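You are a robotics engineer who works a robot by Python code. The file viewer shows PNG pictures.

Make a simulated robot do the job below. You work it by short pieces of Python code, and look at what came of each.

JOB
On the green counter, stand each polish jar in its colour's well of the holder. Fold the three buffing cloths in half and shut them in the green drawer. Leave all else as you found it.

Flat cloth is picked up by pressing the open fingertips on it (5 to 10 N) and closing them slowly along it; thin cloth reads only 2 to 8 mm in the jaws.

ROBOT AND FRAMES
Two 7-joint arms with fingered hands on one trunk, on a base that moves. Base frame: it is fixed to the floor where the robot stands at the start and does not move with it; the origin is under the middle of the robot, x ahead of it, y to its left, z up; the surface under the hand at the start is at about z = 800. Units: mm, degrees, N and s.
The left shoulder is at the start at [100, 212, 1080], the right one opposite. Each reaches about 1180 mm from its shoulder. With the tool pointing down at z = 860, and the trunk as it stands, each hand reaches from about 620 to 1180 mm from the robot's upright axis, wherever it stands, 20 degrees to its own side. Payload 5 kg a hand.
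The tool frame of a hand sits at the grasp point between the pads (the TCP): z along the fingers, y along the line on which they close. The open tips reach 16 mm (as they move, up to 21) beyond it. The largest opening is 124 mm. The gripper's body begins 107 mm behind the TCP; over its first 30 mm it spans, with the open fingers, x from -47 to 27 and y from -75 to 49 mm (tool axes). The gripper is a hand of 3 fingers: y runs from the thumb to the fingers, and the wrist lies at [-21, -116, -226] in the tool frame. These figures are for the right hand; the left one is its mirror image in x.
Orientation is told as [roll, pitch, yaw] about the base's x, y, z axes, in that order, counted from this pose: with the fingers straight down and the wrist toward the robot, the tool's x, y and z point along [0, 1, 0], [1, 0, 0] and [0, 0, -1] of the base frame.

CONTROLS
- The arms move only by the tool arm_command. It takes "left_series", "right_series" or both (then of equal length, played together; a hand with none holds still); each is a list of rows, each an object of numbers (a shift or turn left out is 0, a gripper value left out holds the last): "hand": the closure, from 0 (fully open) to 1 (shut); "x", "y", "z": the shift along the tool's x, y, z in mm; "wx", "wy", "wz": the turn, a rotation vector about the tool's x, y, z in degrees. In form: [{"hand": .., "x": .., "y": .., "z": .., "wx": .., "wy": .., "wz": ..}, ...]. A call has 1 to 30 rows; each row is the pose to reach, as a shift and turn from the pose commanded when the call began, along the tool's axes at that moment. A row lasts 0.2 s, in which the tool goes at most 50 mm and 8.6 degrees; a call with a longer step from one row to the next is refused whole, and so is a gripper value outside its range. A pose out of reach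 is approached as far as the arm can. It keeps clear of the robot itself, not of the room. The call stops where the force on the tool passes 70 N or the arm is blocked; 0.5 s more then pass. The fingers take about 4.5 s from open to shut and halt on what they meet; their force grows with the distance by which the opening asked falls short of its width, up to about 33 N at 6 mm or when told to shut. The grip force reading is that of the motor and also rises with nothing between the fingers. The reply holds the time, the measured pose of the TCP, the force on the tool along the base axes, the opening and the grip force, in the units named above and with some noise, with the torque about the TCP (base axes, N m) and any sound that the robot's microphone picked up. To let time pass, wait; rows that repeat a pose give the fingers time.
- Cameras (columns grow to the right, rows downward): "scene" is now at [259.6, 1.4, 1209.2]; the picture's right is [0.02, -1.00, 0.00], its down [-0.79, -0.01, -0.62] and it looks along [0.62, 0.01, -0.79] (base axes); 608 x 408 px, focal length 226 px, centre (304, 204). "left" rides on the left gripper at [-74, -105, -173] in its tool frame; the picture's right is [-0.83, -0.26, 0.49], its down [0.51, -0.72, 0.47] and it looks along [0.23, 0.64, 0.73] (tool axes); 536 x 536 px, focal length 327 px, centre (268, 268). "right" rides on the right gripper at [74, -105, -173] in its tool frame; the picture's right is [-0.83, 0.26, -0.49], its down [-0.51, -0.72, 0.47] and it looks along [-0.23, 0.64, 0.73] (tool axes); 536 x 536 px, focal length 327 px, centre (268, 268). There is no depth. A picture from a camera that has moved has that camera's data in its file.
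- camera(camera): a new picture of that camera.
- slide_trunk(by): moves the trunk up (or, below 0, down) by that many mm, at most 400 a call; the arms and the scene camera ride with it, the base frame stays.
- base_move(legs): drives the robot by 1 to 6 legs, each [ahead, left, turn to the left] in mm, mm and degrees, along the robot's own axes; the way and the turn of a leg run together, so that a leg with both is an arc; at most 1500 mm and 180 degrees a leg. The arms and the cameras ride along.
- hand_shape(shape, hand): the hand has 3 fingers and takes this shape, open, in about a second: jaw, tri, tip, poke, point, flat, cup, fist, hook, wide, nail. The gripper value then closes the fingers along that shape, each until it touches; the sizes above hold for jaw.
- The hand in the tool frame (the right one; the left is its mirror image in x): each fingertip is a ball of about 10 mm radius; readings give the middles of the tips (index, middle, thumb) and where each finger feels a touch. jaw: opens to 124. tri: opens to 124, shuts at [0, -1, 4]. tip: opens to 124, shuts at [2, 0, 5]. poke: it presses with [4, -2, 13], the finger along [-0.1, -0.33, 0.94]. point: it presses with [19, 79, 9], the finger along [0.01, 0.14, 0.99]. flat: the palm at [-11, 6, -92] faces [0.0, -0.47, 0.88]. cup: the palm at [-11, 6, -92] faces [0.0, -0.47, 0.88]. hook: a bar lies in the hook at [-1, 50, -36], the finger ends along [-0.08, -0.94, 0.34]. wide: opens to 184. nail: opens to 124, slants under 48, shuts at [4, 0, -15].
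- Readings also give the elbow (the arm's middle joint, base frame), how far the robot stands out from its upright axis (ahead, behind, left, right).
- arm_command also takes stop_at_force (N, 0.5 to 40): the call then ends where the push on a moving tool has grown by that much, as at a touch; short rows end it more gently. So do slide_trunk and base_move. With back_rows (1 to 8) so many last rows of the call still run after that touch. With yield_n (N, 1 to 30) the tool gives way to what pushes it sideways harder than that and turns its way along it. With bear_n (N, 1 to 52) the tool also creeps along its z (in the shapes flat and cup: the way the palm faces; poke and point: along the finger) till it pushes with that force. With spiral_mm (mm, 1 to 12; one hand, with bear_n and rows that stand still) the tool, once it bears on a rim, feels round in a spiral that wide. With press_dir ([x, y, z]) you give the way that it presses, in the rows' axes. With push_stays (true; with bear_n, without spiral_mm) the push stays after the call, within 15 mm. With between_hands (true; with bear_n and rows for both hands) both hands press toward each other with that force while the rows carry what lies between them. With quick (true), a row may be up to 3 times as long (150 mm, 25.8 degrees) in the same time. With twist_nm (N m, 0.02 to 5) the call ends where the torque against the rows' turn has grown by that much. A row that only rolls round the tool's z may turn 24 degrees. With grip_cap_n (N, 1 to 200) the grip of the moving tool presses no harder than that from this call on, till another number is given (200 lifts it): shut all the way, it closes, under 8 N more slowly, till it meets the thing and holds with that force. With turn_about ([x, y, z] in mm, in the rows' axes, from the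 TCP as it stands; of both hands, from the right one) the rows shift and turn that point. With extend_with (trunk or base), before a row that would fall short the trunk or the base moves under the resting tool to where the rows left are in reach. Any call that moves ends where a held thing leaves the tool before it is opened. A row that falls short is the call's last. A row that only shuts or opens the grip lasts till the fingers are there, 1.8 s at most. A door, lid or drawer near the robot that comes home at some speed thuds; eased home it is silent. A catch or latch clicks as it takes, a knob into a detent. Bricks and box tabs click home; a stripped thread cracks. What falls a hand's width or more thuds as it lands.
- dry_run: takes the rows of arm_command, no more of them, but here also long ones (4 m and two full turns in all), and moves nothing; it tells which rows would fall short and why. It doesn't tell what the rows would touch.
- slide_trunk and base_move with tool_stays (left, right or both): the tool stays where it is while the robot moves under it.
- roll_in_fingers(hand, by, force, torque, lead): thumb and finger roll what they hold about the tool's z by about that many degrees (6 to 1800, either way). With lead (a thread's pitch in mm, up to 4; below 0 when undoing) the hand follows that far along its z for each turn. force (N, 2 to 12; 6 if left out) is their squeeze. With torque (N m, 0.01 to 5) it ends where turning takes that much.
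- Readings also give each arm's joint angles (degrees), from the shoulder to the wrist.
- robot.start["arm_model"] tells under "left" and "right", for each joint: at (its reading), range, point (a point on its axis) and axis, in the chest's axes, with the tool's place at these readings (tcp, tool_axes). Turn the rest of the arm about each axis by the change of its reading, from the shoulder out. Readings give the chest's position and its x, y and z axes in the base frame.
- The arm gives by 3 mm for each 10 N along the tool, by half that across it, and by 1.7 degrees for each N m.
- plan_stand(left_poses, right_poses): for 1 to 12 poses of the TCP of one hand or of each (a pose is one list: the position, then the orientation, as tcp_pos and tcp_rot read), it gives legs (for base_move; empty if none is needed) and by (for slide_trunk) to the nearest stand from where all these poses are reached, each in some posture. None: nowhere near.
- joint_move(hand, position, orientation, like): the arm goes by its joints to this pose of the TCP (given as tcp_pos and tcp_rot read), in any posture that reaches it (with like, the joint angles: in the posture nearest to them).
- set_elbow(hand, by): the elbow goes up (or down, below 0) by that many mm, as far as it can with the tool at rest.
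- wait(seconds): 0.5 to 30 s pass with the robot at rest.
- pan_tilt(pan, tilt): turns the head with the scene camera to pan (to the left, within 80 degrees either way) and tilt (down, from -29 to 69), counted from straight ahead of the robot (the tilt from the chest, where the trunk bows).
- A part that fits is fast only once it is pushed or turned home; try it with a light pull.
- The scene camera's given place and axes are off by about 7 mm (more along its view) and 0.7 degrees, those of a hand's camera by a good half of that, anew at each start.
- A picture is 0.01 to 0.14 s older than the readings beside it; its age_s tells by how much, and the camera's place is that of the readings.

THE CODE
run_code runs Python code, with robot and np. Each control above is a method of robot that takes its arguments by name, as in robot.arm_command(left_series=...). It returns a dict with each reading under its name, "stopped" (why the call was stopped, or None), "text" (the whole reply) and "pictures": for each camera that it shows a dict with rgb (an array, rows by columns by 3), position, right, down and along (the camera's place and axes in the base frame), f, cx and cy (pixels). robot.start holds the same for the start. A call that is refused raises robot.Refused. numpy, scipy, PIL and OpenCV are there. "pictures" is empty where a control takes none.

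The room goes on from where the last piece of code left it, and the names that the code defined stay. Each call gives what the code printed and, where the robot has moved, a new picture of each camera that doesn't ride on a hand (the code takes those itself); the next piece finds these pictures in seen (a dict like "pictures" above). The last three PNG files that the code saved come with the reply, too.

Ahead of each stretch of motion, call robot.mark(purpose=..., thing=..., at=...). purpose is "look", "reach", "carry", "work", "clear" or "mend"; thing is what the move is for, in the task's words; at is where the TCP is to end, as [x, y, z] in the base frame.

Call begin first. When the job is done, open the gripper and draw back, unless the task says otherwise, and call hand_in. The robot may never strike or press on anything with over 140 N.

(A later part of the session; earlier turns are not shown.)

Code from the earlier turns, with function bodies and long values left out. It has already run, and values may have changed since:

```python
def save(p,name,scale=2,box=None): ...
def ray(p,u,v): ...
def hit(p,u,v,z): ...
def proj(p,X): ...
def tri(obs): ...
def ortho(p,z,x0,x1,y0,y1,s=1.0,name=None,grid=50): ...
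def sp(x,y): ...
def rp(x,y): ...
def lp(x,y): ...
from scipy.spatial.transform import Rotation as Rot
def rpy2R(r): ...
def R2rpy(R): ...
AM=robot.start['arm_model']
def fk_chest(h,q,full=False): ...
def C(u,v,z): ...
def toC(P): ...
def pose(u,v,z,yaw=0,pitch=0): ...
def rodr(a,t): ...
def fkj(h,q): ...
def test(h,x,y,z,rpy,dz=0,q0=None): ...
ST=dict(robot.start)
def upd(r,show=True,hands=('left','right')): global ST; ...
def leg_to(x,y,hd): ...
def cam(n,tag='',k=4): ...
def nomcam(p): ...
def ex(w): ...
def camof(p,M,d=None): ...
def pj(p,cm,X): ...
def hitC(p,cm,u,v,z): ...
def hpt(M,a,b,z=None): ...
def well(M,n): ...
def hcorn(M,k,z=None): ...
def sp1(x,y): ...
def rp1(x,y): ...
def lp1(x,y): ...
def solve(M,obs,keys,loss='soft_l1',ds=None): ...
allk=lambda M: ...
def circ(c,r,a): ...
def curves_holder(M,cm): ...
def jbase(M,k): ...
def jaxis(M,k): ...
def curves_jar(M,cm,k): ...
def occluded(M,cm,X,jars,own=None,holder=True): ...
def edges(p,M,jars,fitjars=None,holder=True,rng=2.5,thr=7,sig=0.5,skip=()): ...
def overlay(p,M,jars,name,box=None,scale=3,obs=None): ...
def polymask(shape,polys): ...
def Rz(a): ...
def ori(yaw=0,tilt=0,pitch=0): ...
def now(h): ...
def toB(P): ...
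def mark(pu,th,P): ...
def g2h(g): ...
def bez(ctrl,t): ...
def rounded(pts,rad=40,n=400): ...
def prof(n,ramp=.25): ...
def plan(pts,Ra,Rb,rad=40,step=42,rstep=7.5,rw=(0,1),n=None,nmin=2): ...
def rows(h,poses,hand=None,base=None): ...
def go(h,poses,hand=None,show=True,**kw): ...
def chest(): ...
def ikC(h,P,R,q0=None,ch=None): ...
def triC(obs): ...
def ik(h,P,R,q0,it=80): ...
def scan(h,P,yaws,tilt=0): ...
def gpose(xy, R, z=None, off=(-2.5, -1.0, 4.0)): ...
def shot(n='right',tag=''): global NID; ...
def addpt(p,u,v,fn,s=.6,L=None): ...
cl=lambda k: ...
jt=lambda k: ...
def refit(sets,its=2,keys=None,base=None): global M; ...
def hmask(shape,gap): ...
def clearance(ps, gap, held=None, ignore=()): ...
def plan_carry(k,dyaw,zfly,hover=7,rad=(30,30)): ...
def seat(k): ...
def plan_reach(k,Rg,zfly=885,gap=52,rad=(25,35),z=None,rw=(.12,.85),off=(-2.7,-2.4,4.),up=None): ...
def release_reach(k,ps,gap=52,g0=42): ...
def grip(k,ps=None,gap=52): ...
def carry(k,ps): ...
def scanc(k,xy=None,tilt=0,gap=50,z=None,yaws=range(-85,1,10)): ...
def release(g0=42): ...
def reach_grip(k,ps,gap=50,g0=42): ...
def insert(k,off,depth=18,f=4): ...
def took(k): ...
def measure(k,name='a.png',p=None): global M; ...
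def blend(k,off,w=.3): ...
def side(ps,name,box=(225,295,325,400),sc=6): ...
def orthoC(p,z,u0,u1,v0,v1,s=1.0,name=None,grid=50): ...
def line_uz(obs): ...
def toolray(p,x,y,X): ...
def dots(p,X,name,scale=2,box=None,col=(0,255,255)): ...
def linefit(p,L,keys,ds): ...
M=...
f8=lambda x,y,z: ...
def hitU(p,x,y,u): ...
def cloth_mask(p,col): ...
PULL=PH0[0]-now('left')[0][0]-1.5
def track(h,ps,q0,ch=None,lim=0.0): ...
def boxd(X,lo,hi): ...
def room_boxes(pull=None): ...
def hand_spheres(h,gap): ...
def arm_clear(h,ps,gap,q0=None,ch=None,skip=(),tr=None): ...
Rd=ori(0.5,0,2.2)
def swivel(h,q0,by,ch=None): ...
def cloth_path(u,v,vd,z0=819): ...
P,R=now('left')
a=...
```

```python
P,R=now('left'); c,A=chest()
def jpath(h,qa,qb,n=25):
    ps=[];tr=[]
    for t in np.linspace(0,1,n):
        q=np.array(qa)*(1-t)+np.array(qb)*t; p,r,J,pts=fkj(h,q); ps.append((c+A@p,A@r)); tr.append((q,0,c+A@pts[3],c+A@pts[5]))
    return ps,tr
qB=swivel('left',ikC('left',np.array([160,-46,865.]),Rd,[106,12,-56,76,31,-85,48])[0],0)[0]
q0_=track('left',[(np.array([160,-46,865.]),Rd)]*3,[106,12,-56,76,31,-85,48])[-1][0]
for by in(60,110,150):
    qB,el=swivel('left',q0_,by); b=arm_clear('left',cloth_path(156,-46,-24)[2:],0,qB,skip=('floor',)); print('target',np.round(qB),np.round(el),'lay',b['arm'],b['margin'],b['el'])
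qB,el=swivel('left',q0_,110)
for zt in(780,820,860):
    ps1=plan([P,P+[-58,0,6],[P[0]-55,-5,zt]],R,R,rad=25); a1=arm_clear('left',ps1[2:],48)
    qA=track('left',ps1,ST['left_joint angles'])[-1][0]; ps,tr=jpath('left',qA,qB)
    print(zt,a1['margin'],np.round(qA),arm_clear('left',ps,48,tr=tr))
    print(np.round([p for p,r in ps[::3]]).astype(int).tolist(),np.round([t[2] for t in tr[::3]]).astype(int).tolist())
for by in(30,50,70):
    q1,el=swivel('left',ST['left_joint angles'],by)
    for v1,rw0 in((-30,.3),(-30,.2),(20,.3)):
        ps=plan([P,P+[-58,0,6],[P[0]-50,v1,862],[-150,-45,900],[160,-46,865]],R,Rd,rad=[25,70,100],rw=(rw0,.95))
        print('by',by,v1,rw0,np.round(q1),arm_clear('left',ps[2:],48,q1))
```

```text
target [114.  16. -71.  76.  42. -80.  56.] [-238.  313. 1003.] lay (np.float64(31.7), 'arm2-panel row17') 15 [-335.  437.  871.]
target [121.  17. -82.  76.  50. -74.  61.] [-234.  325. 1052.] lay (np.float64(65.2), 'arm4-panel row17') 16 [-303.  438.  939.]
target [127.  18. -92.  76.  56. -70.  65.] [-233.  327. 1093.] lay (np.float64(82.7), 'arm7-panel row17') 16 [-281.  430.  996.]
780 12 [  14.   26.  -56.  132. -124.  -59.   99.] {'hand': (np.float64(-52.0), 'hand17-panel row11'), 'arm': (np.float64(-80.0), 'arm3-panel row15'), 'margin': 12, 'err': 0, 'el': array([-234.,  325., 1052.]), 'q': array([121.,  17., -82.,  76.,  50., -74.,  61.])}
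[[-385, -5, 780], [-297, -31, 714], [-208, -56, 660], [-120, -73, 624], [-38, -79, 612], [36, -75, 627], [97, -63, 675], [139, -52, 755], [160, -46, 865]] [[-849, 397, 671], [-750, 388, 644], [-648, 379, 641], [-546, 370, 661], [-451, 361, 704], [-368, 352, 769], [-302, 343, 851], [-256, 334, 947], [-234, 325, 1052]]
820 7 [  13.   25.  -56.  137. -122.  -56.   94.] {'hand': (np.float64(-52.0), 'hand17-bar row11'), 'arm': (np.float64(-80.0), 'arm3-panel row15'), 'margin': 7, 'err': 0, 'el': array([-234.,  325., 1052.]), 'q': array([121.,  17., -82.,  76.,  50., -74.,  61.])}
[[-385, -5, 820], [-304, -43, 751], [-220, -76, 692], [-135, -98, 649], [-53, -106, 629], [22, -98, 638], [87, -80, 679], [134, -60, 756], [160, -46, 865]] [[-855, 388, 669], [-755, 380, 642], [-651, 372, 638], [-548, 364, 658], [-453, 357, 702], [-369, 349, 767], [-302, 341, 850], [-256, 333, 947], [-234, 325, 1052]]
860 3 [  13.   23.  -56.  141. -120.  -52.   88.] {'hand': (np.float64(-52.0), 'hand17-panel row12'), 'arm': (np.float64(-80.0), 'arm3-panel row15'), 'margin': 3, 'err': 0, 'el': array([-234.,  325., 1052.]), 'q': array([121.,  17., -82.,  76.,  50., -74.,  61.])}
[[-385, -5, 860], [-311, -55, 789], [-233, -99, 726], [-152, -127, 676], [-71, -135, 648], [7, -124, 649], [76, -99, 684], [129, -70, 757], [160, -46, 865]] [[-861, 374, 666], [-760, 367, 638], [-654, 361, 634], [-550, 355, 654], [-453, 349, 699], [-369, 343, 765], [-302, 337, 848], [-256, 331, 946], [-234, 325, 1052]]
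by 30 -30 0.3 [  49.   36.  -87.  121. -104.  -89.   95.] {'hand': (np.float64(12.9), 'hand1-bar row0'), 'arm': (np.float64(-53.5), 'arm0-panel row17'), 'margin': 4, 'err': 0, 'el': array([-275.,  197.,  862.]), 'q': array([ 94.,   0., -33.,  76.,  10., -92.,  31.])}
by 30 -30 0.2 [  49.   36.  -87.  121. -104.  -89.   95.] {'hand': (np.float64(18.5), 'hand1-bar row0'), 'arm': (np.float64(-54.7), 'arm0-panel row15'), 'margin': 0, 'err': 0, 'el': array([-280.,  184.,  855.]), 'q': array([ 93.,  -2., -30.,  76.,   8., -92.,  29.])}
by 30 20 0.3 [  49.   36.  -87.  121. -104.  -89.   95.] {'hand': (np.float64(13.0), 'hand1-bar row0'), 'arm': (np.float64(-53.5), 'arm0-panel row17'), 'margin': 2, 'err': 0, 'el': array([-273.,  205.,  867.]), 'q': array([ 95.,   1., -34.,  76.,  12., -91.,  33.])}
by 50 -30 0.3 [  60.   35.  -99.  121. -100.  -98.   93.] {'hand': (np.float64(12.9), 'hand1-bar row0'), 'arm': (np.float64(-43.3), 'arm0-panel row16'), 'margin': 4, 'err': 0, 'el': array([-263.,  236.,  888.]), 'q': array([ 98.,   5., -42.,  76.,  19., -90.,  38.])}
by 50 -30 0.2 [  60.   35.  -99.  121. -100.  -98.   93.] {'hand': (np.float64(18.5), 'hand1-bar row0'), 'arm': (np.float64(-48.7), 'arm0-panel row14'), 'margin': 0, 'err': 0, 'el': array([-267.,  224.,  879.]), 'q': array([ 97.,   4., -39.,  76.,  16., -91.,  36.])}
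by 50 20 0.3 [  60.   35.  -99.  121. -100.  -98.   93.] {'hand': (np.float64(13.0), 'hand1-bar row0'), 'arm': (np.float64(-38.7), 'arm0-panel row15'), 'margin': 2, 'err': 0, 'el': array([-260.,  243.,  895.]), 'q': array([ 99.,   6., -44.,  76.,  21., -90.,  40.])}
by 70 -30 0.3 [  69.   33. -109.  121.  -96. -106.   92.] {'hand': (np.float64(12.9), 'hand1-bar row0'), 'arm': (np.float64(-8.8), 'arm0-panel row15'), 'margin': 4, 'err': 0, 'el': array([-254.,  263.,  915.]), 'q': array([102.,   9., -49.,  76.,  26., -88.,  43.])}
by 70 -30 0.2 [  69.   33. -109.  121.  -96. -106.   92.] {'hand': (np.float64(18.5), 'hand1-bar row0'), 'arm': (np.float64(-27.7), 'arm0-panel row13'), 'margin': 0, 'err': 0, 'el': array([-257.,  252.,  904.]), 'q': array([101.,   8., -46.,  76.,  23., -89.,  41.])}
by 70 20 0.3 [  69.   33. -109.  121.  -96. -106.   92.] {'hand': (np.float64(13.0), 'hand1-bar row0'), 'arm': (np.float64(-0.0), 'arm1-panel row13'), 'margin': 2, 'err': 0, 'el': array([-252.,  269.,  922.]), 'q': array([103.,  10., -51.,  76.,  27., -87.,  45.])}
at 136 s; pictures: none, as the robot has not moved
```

```python
P,R=now('left'); res=[]
for um,zm,pt,vm in((-260,880,82,-40),(-220,890,75,-40),(-180,900,70,-40),(-180,900,55,-40),(-140,900,55,-20),(-220,885,60,0),(-180,920,82,-40)):
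    ps1=plan([P,P+[-58,0,6],[P[0]-50,vm*.7,min(zm,872)],[um,vm,zm]],R,ori(.5,0,pt),rad=[25,70],rw=(.55,1),rstep=8.2)
    a1=arm_clear('left',ps1[2:],48); print(um,zm,pt,len(ps1),a1)
    for by in(230,330):
        q1,el=swivel('left',a1['q'],by)
        ps2=plan([ps1[-1][0],[160,-46,865]],ps1[-1][1],Rd,rw=(0,.9),rstep=8.2)
        a=arm_clear('left',ps2,48,q1); b=arm_clear('left',cloth_path(156,-46,-24)[2:],0,a['q'],skip=('floor',))
        print('   by',by,np.round(el),np.round(q1),'reach',a['hand'],a['arm'],a['margin'],a['el'],'lay',b['arm'],b['margin'])
```

```text
-260 880 82 10 {'hand': (np.float64(31.0), 'hand2-bar row0'), 'arm': (np.float64(116.3), 'arm7-bar row7'), 'margin': 5, 'err': 0, 'el': array([-780.,  272.,  618.]), 'q': array([  23.,   10.,  -47.,  135., -105.,  -41.,   79.])}
   by 230 [-919.   74.  684.] [   4.  -14.  -31.  135. -162.  -15.  129.] reach (np.float64(40.5), 'hand9-panel row0') (np.float64(-45.2), 'arm0-panel row14') 0 [-313.  120.  818.] lay (np.float64(-43.8), 'arm0-panel row5') 0
   by 330 [-919.   74.  684.] [   4.  -14.  -31.  135. -162.  -15.  129.] reach (np.float64(40.5), 'hand9-panel row0') (np.float64(-45.2), 'arm0-panel row14') 0 [-313.  120.  818.] lay (np.float64(-43.8), 'arm0-panel row5') 0
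-220 890 75 11 {'hand': (np.float64(31.3), 'hand2-bar row0'), 'arm': (np.float64(112.3), 'arm7-bar row8'), 'margin': 4, 'err': 0, 'el': array([-771.,  213.,  613.]), 'q': array([ 24.,   3., -42., 136., -85., -35.,  60.])}
   by 230 [-886.   23.  688.] [  7. -21. -30. 136. -95.  -4.  60.] reach (np.float64(45.2), 'hand2-slab row9') (np.float64(-44.7), 'arm0-panel row13') 0 [-313.  120.  818.] lay (np.float64(-43.8), 'arm0-panel row5') 0
   by 330 [-886.   23.  688.] [  7. -21. -30. 136. -95.  -4.  60.] reach (np.float64(45.2), 'hand2-slab row9') (np.float64(-44.7), 'arm0-panel row13') 0 [-313.  120.  818.] lay (np.float64(-43.8), 'arm0-panel row5') 0
-180 900 70 12 {'hand': (np.float64(31.9), 'hand2-bar row0'), 'arm': (np.float64(102.7), 'arm7-panel row9'), 'margin': 4, 'err': 0, 'el': array([-724.,  188.,  609.]), 'q': array([ 30.,  -0., -39., 135., -68., -39.,  45.])}
   by 230 [-820.   24.  663.] [ 16. -21. -29. 135. -49. -15.  14.] reach (np.float64(46.2), 'hand2-slab row14') (np.float64(-20.9), 'arm1-panel row10') 0 [-328.   35.  839.] lay (np.float64(-16.0), 'arm0-panel row5') 0
   by 330 [-820.   24.  663.] [ 16. -21. -29. 135. -49. -15.  14.] reach (np.float64(46.2), 'hand2-slab row14') (np.float64(-20.9), 'arm1-panel row10') 0 [-328.   35.  839.] lay (np.float64(-16.0), 'arm0-panel row5') 0
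-180 900 55 12 {'hand': (np.float64(31.9), 'hand2-bar row0'), 'arm': (np.float64(122.3), 'arm5-bar row9'), 'margin': 1, 'err': 0, 'el': array([-692.,  138.,  613.]), 'q': array([ 34.,  -6., -39., 140., -49., -55.,  23.])}
   by 230 [-767.   23.  651.] [ 23. -21. -33. 140. -42. -41.   5.] reach (np.float64(46.2), 'hand2-slab row11') (np.float64(-18.2), 'arm0-panel row9') 0 [-328.   36.  839.] lay (np.float64(-16.0), 'arm0-panel row5') 0
   by 330 [-767.   23.  651.] [ 23. -21. -33. 140. -42. -41.   5.] reach (np.float64(46.2), 'hand2-slab row11') (np.float64(-18.2), 'arm0-panel row9') 0 [-328.   36.  839.] lay (np.float64(-16.0), 'arm0-panel row5') 0
-140 900 55 13 {'hand': (np.float64(31.6), 'hand2-bar row1'), 'arm': (np.float64(85.1), 'arm4-bar row10'), 'margin': 2, 'err': 0, 'el': array([-636.,  180.,  613.]), 'q': array([ 40.,  -1., -36., 137., -43., -58.,  26.])}
   by 230 [-347.  429.  844.] [ 91.  31. -82. 137. -33. -99.  75.] reach (np.float64(46.2), 'hand2-slab row11') (np.float64(31.0), 'arm1-panel row0') 8 [-245.  292.  955.] lay (np.float64(2.1), 'arm2-panel row16') 8
   by 330 [-296.  430.  944.] [ 107.   31.  -98.  137.  -26. -106.   88.] reach (np.float64(46.2), 'hand2-slab row11') (np.float64(86.0), 'arm3-panel row0') 8 [-236.  319. 1022.] lay (np.float64(45.8), 'arm3-panel row17') 16
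-220 885 60 11 {'hand': (np.float64(31.5), 'hand2-bar row0'), 'arm': (np.float64(144.2), 'arm5-bar row8'), 'margin': 0, 'err': 18, 'el': array([-737.,  228.,  609.]), 'q': array([ 28.,   5., -40., 144., -55., -51.,  35.])}
   by 230 [-739.  230.  610.] [ 28.   5. -40. 144. -55. -51.  35.] reach (np.float64(45.5), 'hand2-slab row7') (np.float64(-38.2), 'arm1-panel row8') 0 [-313.   81.  834.] lay (np.float64(-33.0), 'arm0-panel row6') 0
   by 330 [-739.  230.  610.] [ 28.   5. -40. 144. -55. -51.  35.] reach (np.float64(45.5), 'hand2-slab row7') (np.float64(-38.2), 'arm1-panel row8') 0 [-313.   81.  834.] lay (np.float64(-33.0), 'arm0-panel row6') 0
-180 920 82 13 {'hand': (np.float64(29.9), 'hand2-bar row1'), 'arm': (np.float64(76.0), 'arm7-panel row10'), 'margin': 4, 'err': 0, 'el': array([-715.,  217.,  608.]), 'q': array([ 31.,   3., -40., 132., -91., -34.,  68.])}
   by 230 [-825.   24.  664.] [  15.  -21.  -27.  132. -144.   -5.  111.] reach (np.float64(46.2), 'hand2-slab row17') (np.float64(-45.6), 'arm0-panel row14') 0 [-313.  120.  818.] lay (np.float64(-43.8), 'arm0-panel row5') 0
   by 330 [-825.   24.  664.] [  15.  -21.  -27.  132. -144.   -5.  111.] reach (np.float64(46.2), 'hand2-slab row17') (np.float64(-45.6), 'arm0-panel row14') 0 [-313.  120.  818.] lay (np.float64(-43.8), 'arm0-panel row5') 0
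at 136 s; pictures: none, as the robot has not moved
```

```python
P,R=now('left')
for via,yw,pt in(([-395,-20,740],-25,70),([-395,-40,760],-35,60),([-400,-60,780],-30,50),([-395,-30,760],0,55),([-395,-60,770],-15,50)):
    R1=Rz(yw)@ori(.5,0,pt)
    ps1=plan([P,P+[-48,0,6],via],R,R1,rad=20,rw=(.3,1),rstep=8.2)
    a1=arm_clear('left',ps1[2:],48); print(via,yw,pt,len(ps1),a1)
    for by in(200,300):
        q1,el=swivel('left',a1['q'],by)
        ps2=plan([ps1[-1][0],[-370,via[1]-20,850],[-100,-55,885],[160,-46,865]],R1,Rd,rad=[70,100],rw=(.1,.9),rstep=8.2)
        a=arm_clear('left',ps2,48,q1); b=arm_clear('left',cloth_path(156,-46,-24)[2:],0,a['q'],skip=('floor',))
        print('   by',by,np.round(el),np.round(q1),'reach',a['hand'],a['arm'],a['margin'],a['err'],a['el'],'lay',b['arm'],b['margin'])
```

```text
[-395, -20, 740] -25 70 8 {'hand': (np.float64(10.6), 'hand1-bar row0'), 'arm': (np.float64(210.5), 'arm7-bar row0'), 'margin': 7, 'err': 0, 'el': array([-809.,  502.,  722.]), 'q': array([  17.,   41.,  -56.,  137., -108.,  -42.,  105.])}
   by 200 [-333.  413.  850.] [  97.   27. -144.  137.  -82. -113.   99.] reach (np.float64(40.6), 'hand2-bar row1') (np.float64(25.5), 'arm1-panel row0') 0 51 [-233.  327. 1091.] lay (np.float64(81.8), 'arm5-panel row17') 16
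   by 300 [-333.  413.  850.] [  97.   27. -144.  137.  -82. -113.   99.] reach (np.float64(40.6), 'hand2-bar row1') (np.float64(25.5), 'arm1-panel row0') 0 51 [-233.  327. 1091.] lay (np.float64(81.8), 'arm5-panel row17') 16
[-395, -40, 760] -35 60 12 {'hand': (np.float64(9.6), 'hand1-bar row0'), 'arm': (np.float64(195.9), 'arm7-bar row9'), 'margin': 0, 'err': 15, 'el': array([-791.,  514.,  727.]), 'q': array([ 19.,  43., -52., 144., -76., -29.,  81.])}
   by 200 [-789.  516.  728.] [ 19.  43. -52. 144. -76. -29.  81.] reach (np.float64(42.6), 'hand2-panel row5') (np.float64(-48.9), 'arm0-panel row12') 0 104 [-267.  223.  878.] lay (np.float64(-47.4), 'arm0-panel row9') 0
   by 300 [-789.  516.  728.] [ 19.  43. -52. 144. -76. -29.  81.] reach (np.float64(42.6), 'hand2-panel row5') (np.float64(-48.9), 'arm0-panel row12') 0 104 [-267.  223.  878.] lay (np.float64(-47.4), 'arm0-panel row9') 0
[-400, -60, 780] -30 50 12 {'hand': (np.float64(10.2), 'hand1-bar row0'), 'arm': (np.float64(201.7), 'arm7-bar row9'), 'margin': 0, 'err': 88, 'el': array([-796.,  458.,  687.]), 'q': array([ 20.,  35., -55., 144., -50., -43.,  49.])}
   by 200 [-794.  461.  689.] [ 20.  35. -55. 144. -50. -43.  49.] reach (np.float64(46.2), 'hand2-slab row18') (np.float64(-49.6), 'arm0-panel row14') 0 121 [-283.  173.  851.] lay (np.float64(-52.2), 'arm0-panel row7') 0
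   by 300 [-794.  461.  689.] [ 20.  35. -55. 144. -50. -43.  49.] reach (np.float64(46.2), 'hand2-slab row18') (np.float64(-49.6), 'arm0-panel row14') 0 121 [-283.  173.  851.] lay (np.float64(-52.2), 'arm0-panel row7') 0
[-395, -30, 760] 0 55 8 {'hand': (np.float64(12.7), 'hand1-bar row0'), 'arm': (np.float64(216.6), 'arm7-bar row0'), 'margin': 2, 'err': 0, 'el': array([-937.,  304.,  681.]), 'q': array([  3.,  15., -53., 142., -94., -48.,  66.])}
   by 200 [-1082.    59.   842.] [ -25.  -16.  -33.  142. -161.   -8.  125.] reach (np.float64(44.3), 'hand2-panel row5') (np.float64(252.8), 'arm7-bar row2') 0 1239 [-1114.     4.  1208.] lay (np.float64(424.7), 'arm8-panel row0') 0
   by 300 [-1082.    59.   842.] [ -25.  -16.  -33.  142. -161.   -8.  125.] reach (np.float64(44.3), 'hand2-panel row5') (np.float64(252.8), 'arm7-bar row2') 0 1239 [-1114.     4.  1208.] lay (np.float64(424.7), 'arm8-panel row0') 0
[-395, -60, 770] -15 50 10 {'hand': (np.float64(11.5), 'hand1-bar row0'), 'arm': (np.float64(213.6), 'arm7-bar row0'), 'margin': 0, 'err': 37, 'el': array([-891.,  345.,  668.]), 'q': array([  9.,  20., -54., 144., -68., -45.,  48.])}
   by 200 [-890.  346.  669.] [  9.  20. -54. 144. -68. -45.  48.] reach (np.float64(46.2), 'hand2-slab row18') (np.float64(-32.6), 'arm0-panel row15') 0 80 [-316.   73.  834.] lay (np.float64(-28.8), 'arm0-panel row6') 0
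   by 300 [-890.  346.  669.] [  9.  20. -54. 144. -68. -45.  48.] reach (np.float64(46.2), 'hand2-slab row18') (np.float64(-32.6), 'arm0-panel row15') 0 80 [-316.   73.  834.] lay (np.float64(-28.8), 'arm0-panel row6') 0
at 136 s; pictures: none, as the robot has not moved
```

```python
P,R=now('left'); c,A=chest()
def chain(q,ch,order):
    cur=None
    for nm,u,v,vd in order:
        if cur is not None:
            a=arm_clear('left',plan([cur,cur+[5,0,170],[u,v,880],[u,v,819]],Rd,Rd)[:-2],50,q,ch,skip=('floor',)); q=a['q']; print('     to',nm,a['arm'],a['margin'],a['err'],a['el'])
        ps=cloth_path(u,v,vd); b=arm_clear('left',ps,0,q,ch,skip=('floor',)); q=b['q']; cur=ps[-1][0]; print('     lay',nm,b['arm'],b['margin'],b['err'],b['el'],b['q'])
PU=('purple',156,-46,-24);GR=('grey',153,283,250)
for back in(80,120):
    ch=(c-[back,0,0],A); Pb=P-[back,0,0]
    for order in((PU,GR),(GR,PU)):
        for v1,rw0 in((0,.2),(100,.2),(200,.2)):
            if order[0] is PU and v1>0: continue
            ps=plan([Pb,[-355,v1,865],[order[0][1],order[0][2],870]],R,Rd,rad=90,rw=(rw0,.95),rstep=8.2)
            a=arm_clear('left',ps,48,None,ch); print('back',back,order[0][0],v1,a); chain(a['q'],ch,order)
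for vo,zo in((300,790),(420,760)):
    ps=plan([P,P+[-55,0,6],[-385,vo,zo],[-150,vo,885],[153,283,865]],R,Rd,rad=[25,110,110],rw=(.4,.95),rstep=8.2)
    a=arm_clear('left',ps[2:],48); print('outside',vo,len(ps),a); chain(a['q'],(c,A),(GR,PU))
```

```text
back 80 purple 0 {'hand': (np.float64(34.0), 'hand2-bar row3'), 'arm': (np.float64(6.5), 'arm1-panel row15'), 'margin': 8, 'err': 0, 'el': array([-347.,  109.,  904.]), 'q': array([ 99., -12., -14.,  57.,  -5., -82.,  18.])}
     lay purple (np.float64(3.8), 'arm3-panel row13') 4 0 [-620.  170.  637.] [ 52.  -3. -27. 118. -13. -98.  22.]
     to grey (np.float64(0.1), 'arm1-panel row13') 0 4 [-362.  274.  858.]
     lay grey (np.float64(6.3), 'arm3-panel row13') 3 0 [-658.  267.  626.] [ 47.   6.   4. 124.   7. -96.   0.]
back 80 grey 0 {'hand': (np.float64(32.9), 'hand9-panel row7'), 'arm': (np.float64(37.4), 'arm3-panel row14'), 'margin': 5, 'err': 0, 'el': array([-366.,  369.,  900.]), 'q': array([ 98.,  21., -24.,  66.,  27., -81.,  11.])}
     lay grey (np.float64(40.4), 'arm4-panel row14') 11 0 [-653.  480.  710.] [ 50.  35. -16. 124.  22. -87.  31.]
     to purple (np.float64(19.1), 'arm0-panel row12') 8 0 [-330.  184.  919.]
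     lay purple (np.float64(3.5), 'arm3-panel row14') 6 0 [-528.  319.  693.] [  66.   16.  -45.  118.    4. -100.   48.]
back 80 grey 100 {'hand': (np.float64(33.8), 'hand2-bar row3'), 'arm': (np.float64(78.9), 'arm3-panel row14'), 'margin': 1, 'err': 0, 'el': array([-370.,  400.,  922.]), 'q': array([100.,  25., -33.,  66.,  34., -78.,  16.])}
     lay grey (np.float64(61.0), 'arm5-panel row16') 16 0 [-638.  545.  772.] [ 55.  46. -27. 124.  27. -82.  42.]
     to purple (np.float64(38.6), 'arm0-panel row12') 14 0 [-323.  207.  937.]
     lay purple (np.float64(12.0), 'arm3-panel row15') 9 0 [-493.  362.  732.] [ 72.  21. -53. 118.  10. -99.  57.]
back 80 grey 200 {'hand': (np.float64(33.6), 'hand2-bar row4'), 'arm': (np.float64(119.3), 'arm4-panel row15'), 'margin': 0, 'err': 38, 'el': array([-372.,  421.,  942.]), 'q': array([103.,  28., -41.,  66.,  40., -76.,  20.])}
     lay grey (np.float64(75.4), 'arm5-panel row16') 20 0 [-621.  584.  830.] [ 63.  54. -38. 124.  30. -78.  51.]
     to purple (np.float64(67.1), 'arm0-panel row13') 16 0 [-318.  223.  954.]
     lay purple (np.float64(20.4), 'arm3-panel row16') 11 0 [-468.  387.  767.] [ 78.  25. -60. 118.  15. -97.  64.]
back 120 purple 0 {'hand': (np.float64(37.3), 'hand9-panel row7'), 'arm': (np.float64(29.3), 'arm2-panel row14'), 'margin': 10, 'err': 0, 'el': array([-368.,  110.,  957.]), 'q': array([106., -11., -15.,  43.,  -2., -75.,  19.])}
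     lay purple (np.float64(17.2), 'arm3-panel row13') 8 0 [-625.  180.  650.] [ 56.  -2. -27. 113. -10. -96.  24.]
     to grey (np.float64(29.4), 'arm1-panel row12') 2 0 [-382.  281.  900.]
     lay grey (np.float64(20.8), 'arm4-panel row14') 8 0 [-668.  294.  640.] [ 50.  10.   1. 119.   9. -94.   4.]
back 120 grey 0 {'hand': (np.float64(35.1), 'hand9-panel row8'), 'arm': (np.float64(50.2), 'arm3-panel row15'), 'margin': 8, 'err': 0, 'el': array([-384.,  346.,  935.]), 'q': array([103.,  18., -25.,  54.,  27., -76.,   9.])}
     lay grey (np.float64(46.7), 'arm4-panel row14') 14 0 [-661.  473.  717.] [ 55.  34. -18. 119.  23. -86.  30.]
     to purple (np.float64(46.9), 'arm1-panel row11') 11 0 [-358.  158.  963.]
     lay purple (np.float64(18.5), 'arm3-panel row14') 10 0 [-549.  312.  704.] [ 68.  15. -44. 113.   6. -97.  46.]
back 120 grey 100 {'hand': (np.float64(39.7), 'hand9-panel row8'), 'arm': (np.float64(84.7), 'arm3-panel row15'), 'margin': 3, 'err': 0, 'el': array([-387.,  371.,  952.]), 'q': array([105.,  21., -34.,  54.,  34., -73.,  13.])}
     lay grey (np.float64(63.1), 'arm5-panel row16') 19 0 [-649.  532.  774.] [ 60.  44. -29. 119.  28. -81.  40.]
     to purple (np.float64(66.5), 'arm1-panel row11') 16 0 [-354.  174.  975.]
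     lay purple (np.float64(26.6), 'arm3-panel row15') 13 0 [-519.  352.  740.] [ 74.  20. -52. 113.  11. -96.  55.]
back 120 grey 200 {'hand': (np.float64(41.8), 'hand2-panel row9'), 'arm': (np.float64(122.6), 'arm4-panel row16'), 'margin': 0, 'err': 5, 'el': array([-389.,  388.,  968.]), 'q': array([107.,  24., -42.,  54.,  40., -71.,  16.])}
     lay grey (np.float64(76.0), 'arm5-panel row16') 23 0 [-635.  570.  827.] [ 67.  51. -39. 119.  31. -77.  48.]
     to purple (np.float64(85.6), 'arm5-panel row0') 21 0 [-350.  185.  987.]
     lay purple (np.float64(33.9), 'arm4-panel row17') 15 0 [-495.  379.  776.] [ 80.  24. -59. 113.  16. -94.  62.]
outside 300 28 {'hand': (np.float64(1.6), 'hand2-panel row10'), 'arm': (np.float64(115.3), 'arm7-panel row13'), 'margin': 0, 'err': 28, 'el': array([-341.,  487.,  925.]), 'q': array([ 98.,  38., -44.,  84.,  43., -79.,  29.])}
     lay grey (np.float64(82.7), 'arm7-panel row19') 9 0 [-579.  628.  882.] [ 61.  63. -43. 135.  28. -76.  61.]
     to purple (np.float64(65.2), 'arm0-panel row13') 5 0 [-253.  283.  925.]
     lay purple (np.float64(-8.2), 'arm1-panel row15') 6 0 [-392.  412.  778.] [  79.   28.  -67.  128.   14. -102.   73.]
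outside 420 31 {'hand': (np.float64(14.3), 'hand1-bar row0'), 'arm': (np.float64(172.2), 'arm7-panel row16'), 'margin': 0, 'err': 209, 'el': array([-374.,  475., 1323.]), 'q': array([-13., 147.,  -1.,  91.,  31.,   1., 142.])}
     lay grey (np.float64(82.7), 'arm7-panel row19') 0 213 [-390.  535. 1261.] [-19. 137.  16. 135.  18. -50. 124.]
     to purple (np.float64(92.4), 'arm7-panel row0') 0 197 [-280.  445. 1110.]
     lay purple (np.float64(82.4), 'arm5-panel row19') 0 199 [-291.  446.  991.] [-66. 147.  77. 128.  31. -90. 102.]
at 136 s; pictures: none, as the robot has not moved
```

```python
P,R=now('left'); mark('clear','green drawer handle',P-[105,0,0])
r=go('left',[(P,R)],g2h(50)); print(r['left_fingertips'])
if r['left_finger_gap']>38:
    r=upd(robot.base_move(legs=[[-105,0,0]])); print(toC(np.r_[r['robot x, y, heading'][:2],0]),r['robot x, y, heading'][2])
def both(pl,pr,hl=None,hr=None,show=True,**kw):
    return upd(robot.arm_command(left_series=rows('left',pl,hl),right_series=rows('right',pr,hr),**kw),show)
LOFF=np.array([3.,-2,-6])   # told minus model, left arm (first guess)
P,R=now('left'); Pr,Rr=now('right')
pl=plan([P,[-365,120,868],np.array([153,283,862])+LOFF],R,Rd,rad=90,rw=(.2,.95),rstep=8.2)
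pr=plan([Pr,[150.5,75,862]],Rr,Rd,n=len(pl))
print(len(pl),arm_clear('left',pl,50),arm_clear('right',pr,50))
print(robot.dry_run(left_series=rows('left',pl),right_series=rows('right',pr))['text'])
```

```text
t 138.8 stopped: None
  left C [-328.7    3.4  709. ] rot [-2.7, -82.0, -16.3] F [-0.5, 0.3, -1.1] gap 49.3 gf 0.0 q [19.4, 26.3, -53.6, 121.2, -121.9, -61.8, 107.1]
  extra {'left_mean force': [-0.01, 0.6, -0.9], 'right_mean force': [-0.02, -0.29, 0.1], "left joints allow a turn about the tool's z of": [60.0, -10.0]}
[[-7.8, 33.6, 5.0], [14.5, 34.2, 4.3], [-0.9, -36.4, 2.7]]
t 140.6 stopped: None
  left C [-433.6    3.3  709. ] rot [-2.7, -81.9, -16.2] F [-0.6, 0.1, -1.2] gap 49.3 gf 0.1 q [19.4, 26.3, -53.6, 121.2, -121.9, -61.8, 107.1]
  right C [  37.4 -247.7  911.5] rot [0.2, -2.4, -18.0] F [0.1, -0.3, 0.1] gap 49.3 gf 0.2 q [138.1, 46.0, -102.7, 87.1, -110.0, 57.5, -131.2]
[-904.03   -2.94    0.  ] -18.6
23 {'hand': (np.float64(35.3), 'hand2-slab row17'), 'arm': (np.float64(87.1), 'arm4-panel row14'), 'margin': 1, 'err': 0, 'el': array([-382.,  384.,  941.]), 'q': array([103.,  23., -36.,  58.,  36., -73.,  15.])} {'hand': (np.float64(43.1), 'hand2-slab row22'), 'arm': (np.float64(221.9), 'arm5-slab row22'), 'margin': 29, 'err': 0, 'el': array([-322., -219., 1116.]), 'q': array([ 130.,    6., -101.,   48., -110.,   58., -128.])}
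every row is in reach
left fingertips at the last pose, as now bent (base frame): [[710.0, 238.0, 853.0], [718.0, 259.0, 853.0], [646.0, 268.0, 852.0]]
right fingertips at the last pose, as now bent (base frame): [[645.0, 61.0, 859.0], [637.0, 37.0, 859.0], [575.0, 74.0, 857.0]]
at 141 s; pictures: scene
```

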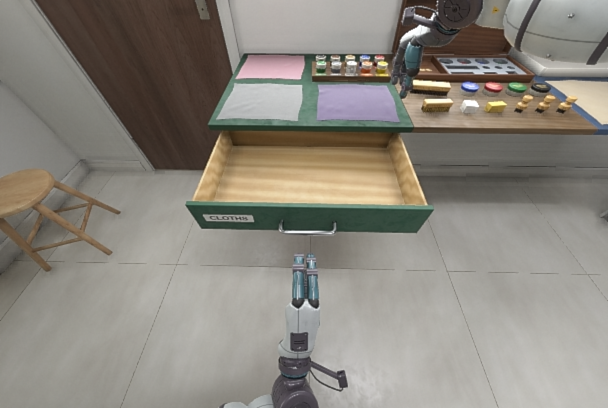

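```python
mark('reach','grey buffing cloth',[152,179,819])
r=both(pl,pr,g2h(50),g2h(50)); print(toC(r['left_elbow']),toC(r['right_elbow']),r['left_fingertips'],r['right_fingertips'])
l7=shot('left'); r9=shot('right'); s9=shot('scene')
def corners(c): return [cl(c+k)(M) for k in('NL','NR','FR','FL')]
X=corners('g')+corners('p')+corners('u')+[cl(k)(M) for k in('cFL','cBL')]
for h,p,n in(('left',l7,'a.png'),('right',r9,'b.png')):
    P,R=now(h); dots(p,X+list(P+np.array(ST[h+'_fingertips'])@R.T),n)
```

```text
t 145.7 stopped: None
  left C [155.1 281.  857.4] rot [0.0, -2.2, -18.3] F [-0.3, 0.1, -0.1] gap 49.7 gf 0.0 q [103.4, 23.4, -36.3, 57.8, 35.8, -73.4, 15.1]
  right C [149.5  74.7 861.9] rot [-0.2, -2.1, -18.5] F [-0.2, -0.5, 0.2] gap 49.3 gf 0.1 q [130.3, 5.4, -101.0, 48.4, -110.0, 57.9, -127.7]
  extra {"left joints allow a turn about the tool's z of": [50.0, -60.0], "right joints allow a turn about the tool's z of": [40.0, -30.0]}
[-382.33  384.81  941.1 ] [-322.18 -218.2  1116.1 ] [[-7.8, 33.6, 5.0], [14.5, 34.2, 4.3], [-0.9, -36.4, 2.7]] [[8.8, 35.2, 5.0], [-16.0, 35.8, 5.1], [-0.7, -35.8, 3.9]]
at 146 s; pictures: scene, a.png, b.png
```

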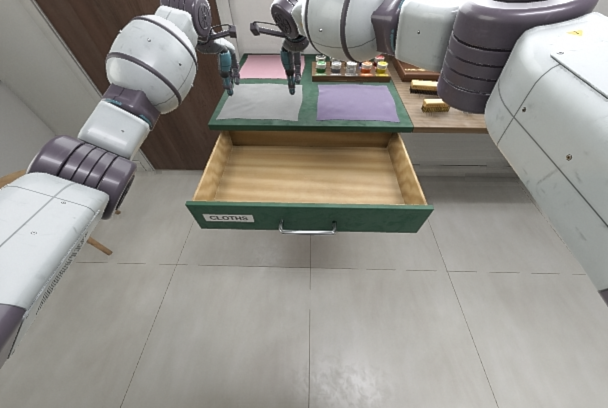

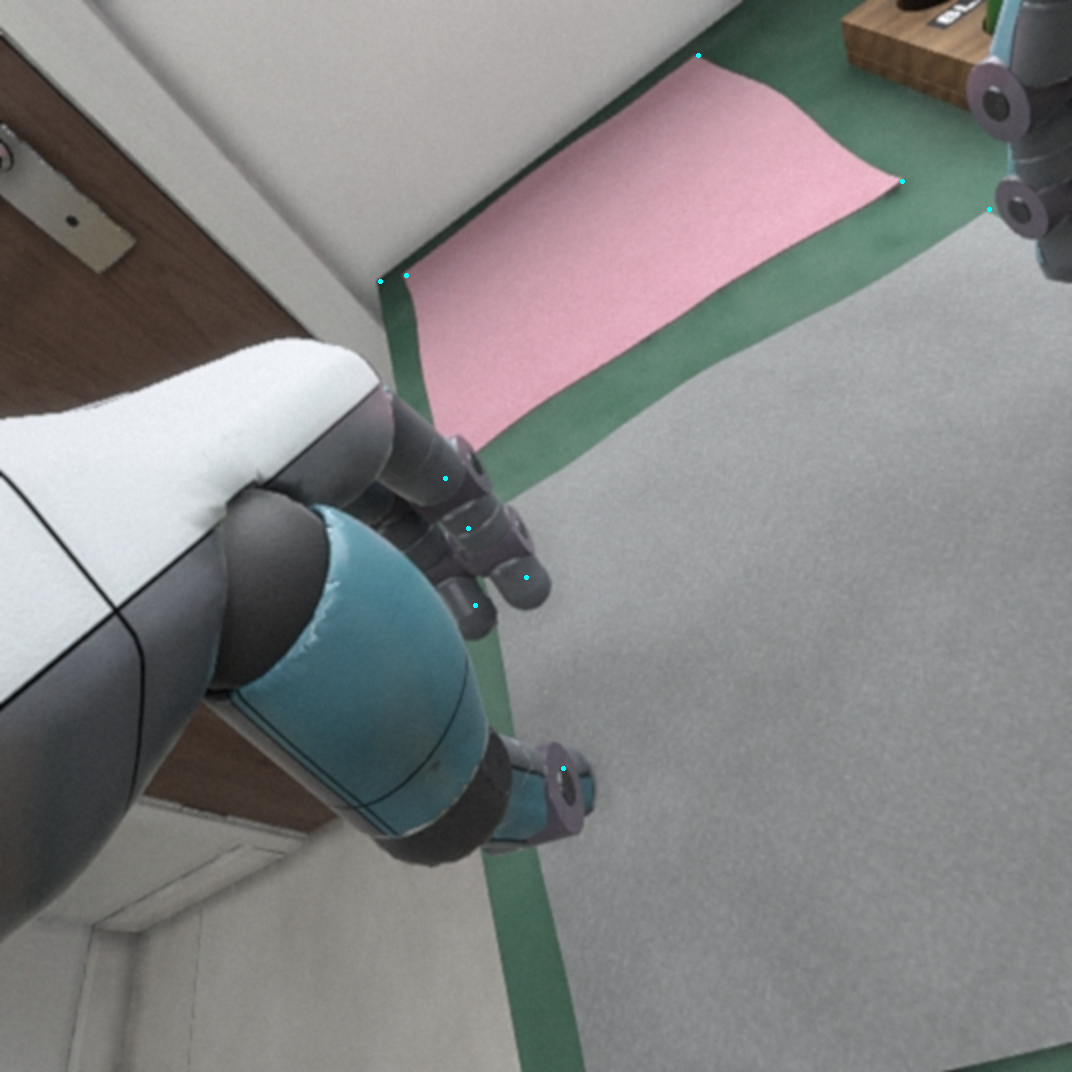

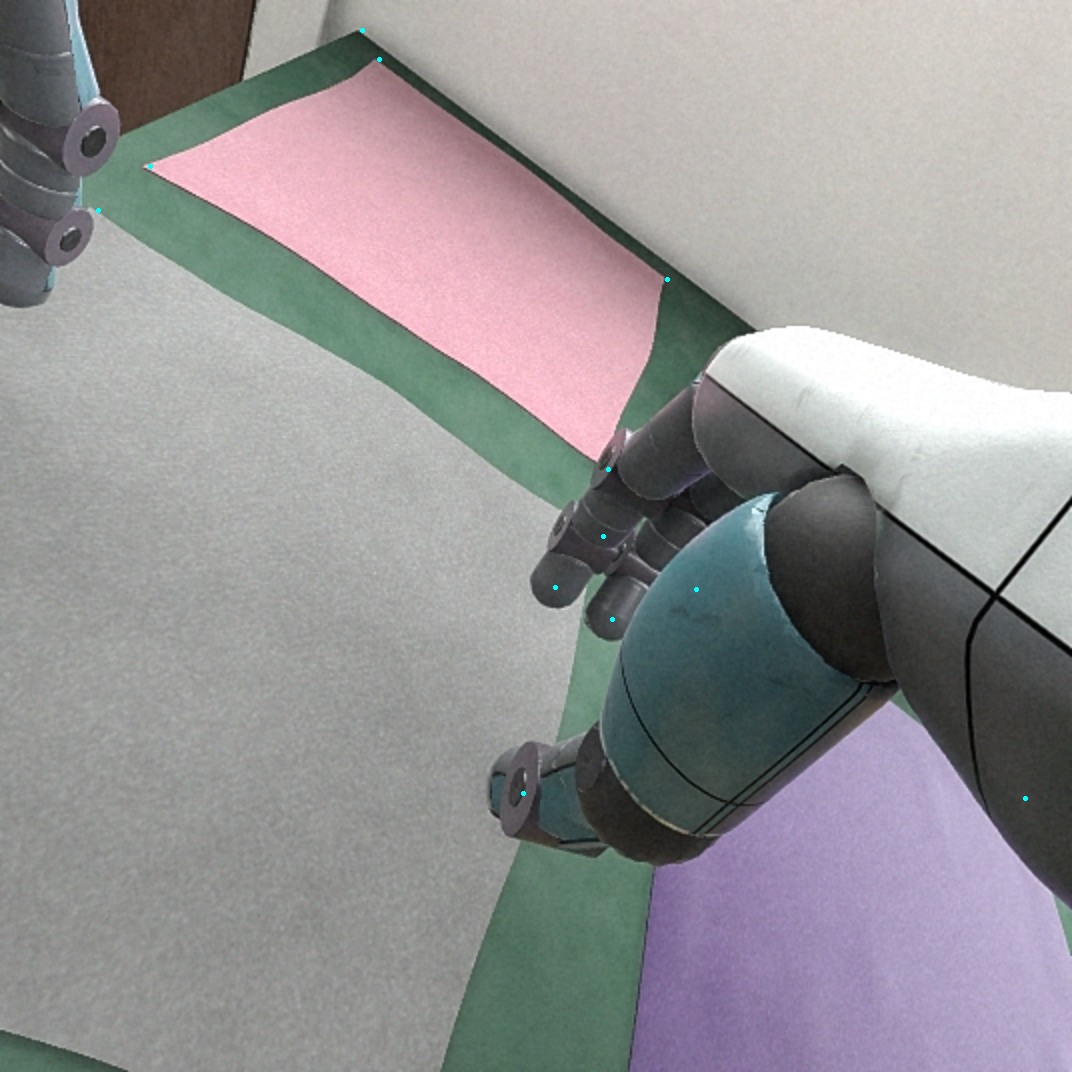

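```python
for h,obs in(('left',[(l7,525/2,584/2),(r9,23/2,278/2)]),('right',[(r9,556/2,582/2),(l7,1064/2,254/2)])):
    P,R=now(h); told=P+R@np.array(ST[h+'_fingertips'][0]); X,res=triC(obs); print(h,'told',told,'seen',X,res,'told-seen',told-X)
orthoC(l7,805.5,0,340,0,360,2.4,'a.png',25);orthoC(r9,805.5,0,340,0,360,2.4,'b.png',25)
```

```text
left told [188.97 273.52 853.69] seen [191.2  277.03 847.54] [0.5 0.5] told-seen [-2.23 -3.51  6.15]
right told [184.79  83.7  858.16] seen [190.68  82.71 854.63] [0.3 0.3] told-seen [-5.9   0.99  3.53]
at 146 s; pictures: a.png, b.png
```

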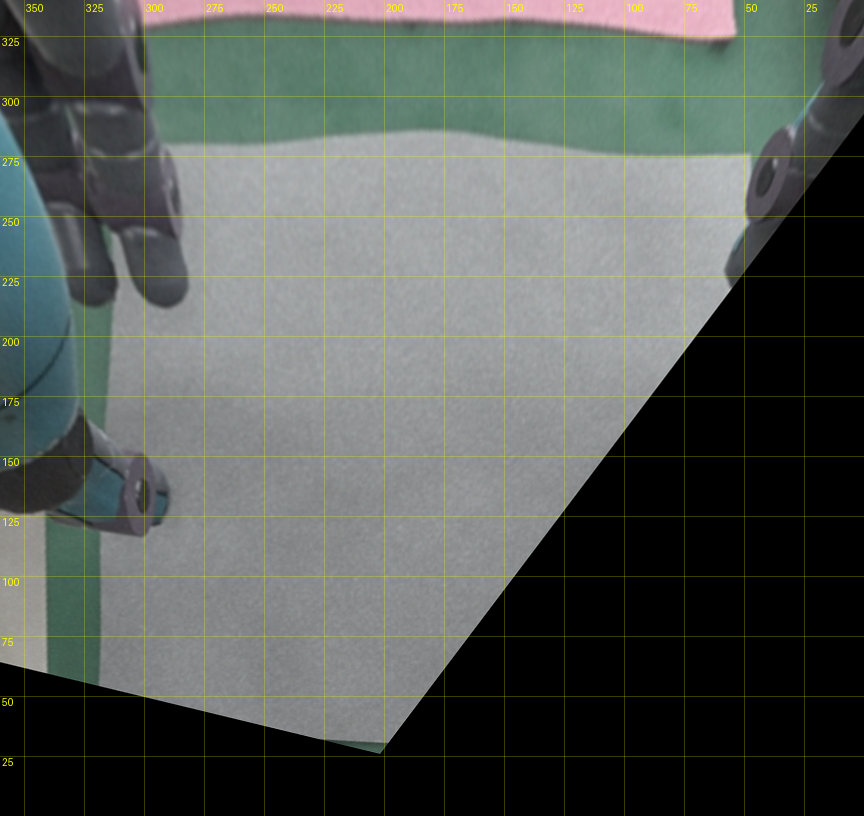

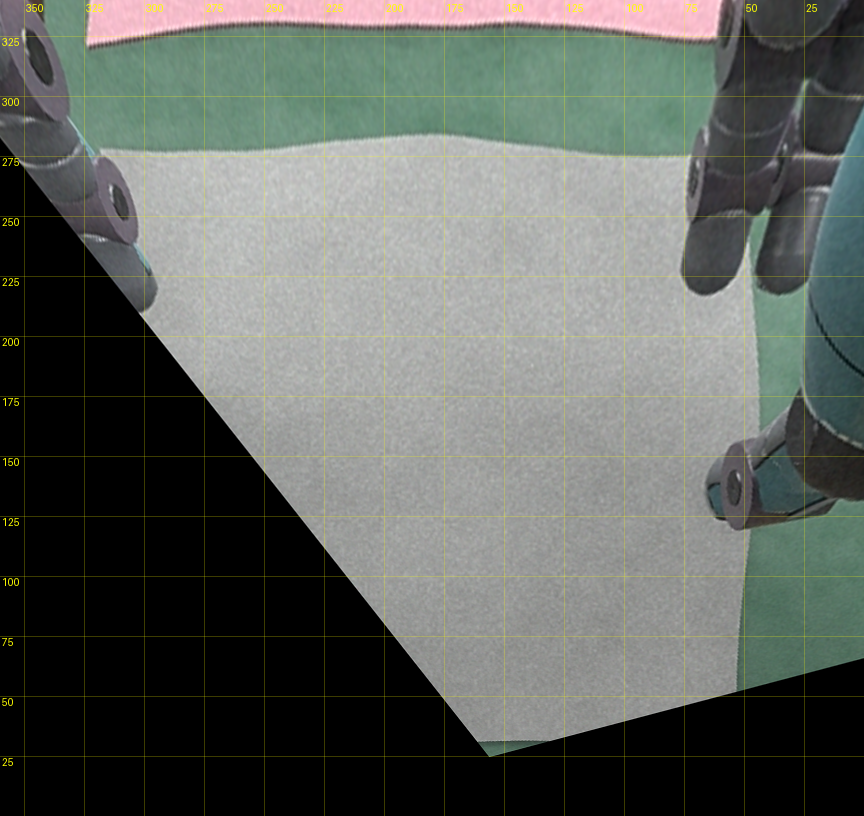

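```python
def pinch(name,L,Rr_,n=3):
    (P,R),(Pr,Rr)=now('left'),now('right')
    mark('reach',name,(np.array(L)+Rr_)/2-[0,0,7])
    if n: both(plan([P,L],R,Rd,n=n),plan([Pr,Rr_],Rr,Rd,n=n),show=False)
    print([ (np.round(now(h)[0],1),ST[h+'_ft_force']) for h in('left','right')])
    mark('work',name,(np.array(L)+Rr_)/2-[0,0,7])
    hs=[g2h(50)]*6+list(np.linspace(g2h(50),1,13)[1:])+[1.0]*2
    r=upd(robot.arm_command(left_series=[{'hand':float(x)} for x in hs],right_series=[{'hand':float(x)} for x in hs],bear_n=7,grip_cap_n=200))
    print(r['left_fingertips'],r['right_fingertips'])
def look(boxs=(170,20,450,250)):
    l,r_,s=shot('left'),shot('right'),shot('scene'); save(l,'a.png',1.6);save(r_,'b.png',1.6);save(s,'c.png',4,boxs); return l,r_,s
pinch('grey buffing cloth',[155.5,281,829],[149.5,74.5,827])
V=look()
```

```text
[(array([155.4, 281.1, 828. ]), [-0.5, -0.1, 0.0]), (array([149.5,  74.9, 827.7]), [0.2, -0.3, 0.5])]
t 151.4 stopped: stopped in row 12 (left hand): the held thing left the tool; the commanded pose is now the measured one
  left C [157.5 280.2 822.2] rot [0.0, -2.4, -18.3] F [2.5, -1.2, 4.6] gap 24.8 gf 0.1 q [101.3, 22.9, -36.2, 56.8, 34.9, -70.5, 14.9]
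  right C [150.2  75.4 817.8] rot [0.3, -2.2, -18.5] F [0.7, -0.3, 3.4] gap 12.6 gf 5.9 q [127.5, 5.2, -101.8, 47.7, -111.7, 55.1, -126.3]
  extra {'left_mean force': [0.45, -0.19, 5.32], 'left_touch': [None, None, [-4.9, -26.4, 15.7]], 'right_mean force': [0.2, -0.49, 4.7], "left joints allow a turn about the tool's z of": [50.0, -60.0], "right joints allow a turn about the tool's z of": [40.0, -30.0], 'stopped in row 12 (left hand)': 'the held thing left the tool; the commanded pose is now the measured one'}
[[-9.1, 23.9, 5.0], [15.6, 24.4, 4.8], [-0.1, -23.4, 2.6]] [[9.4, 13.8, 3.7], [-16.5, 15.7, 3.9], [0.9, -9.4, 2.3]]
at 152 s; pictures: scene, a.png, b.png, c.png
```

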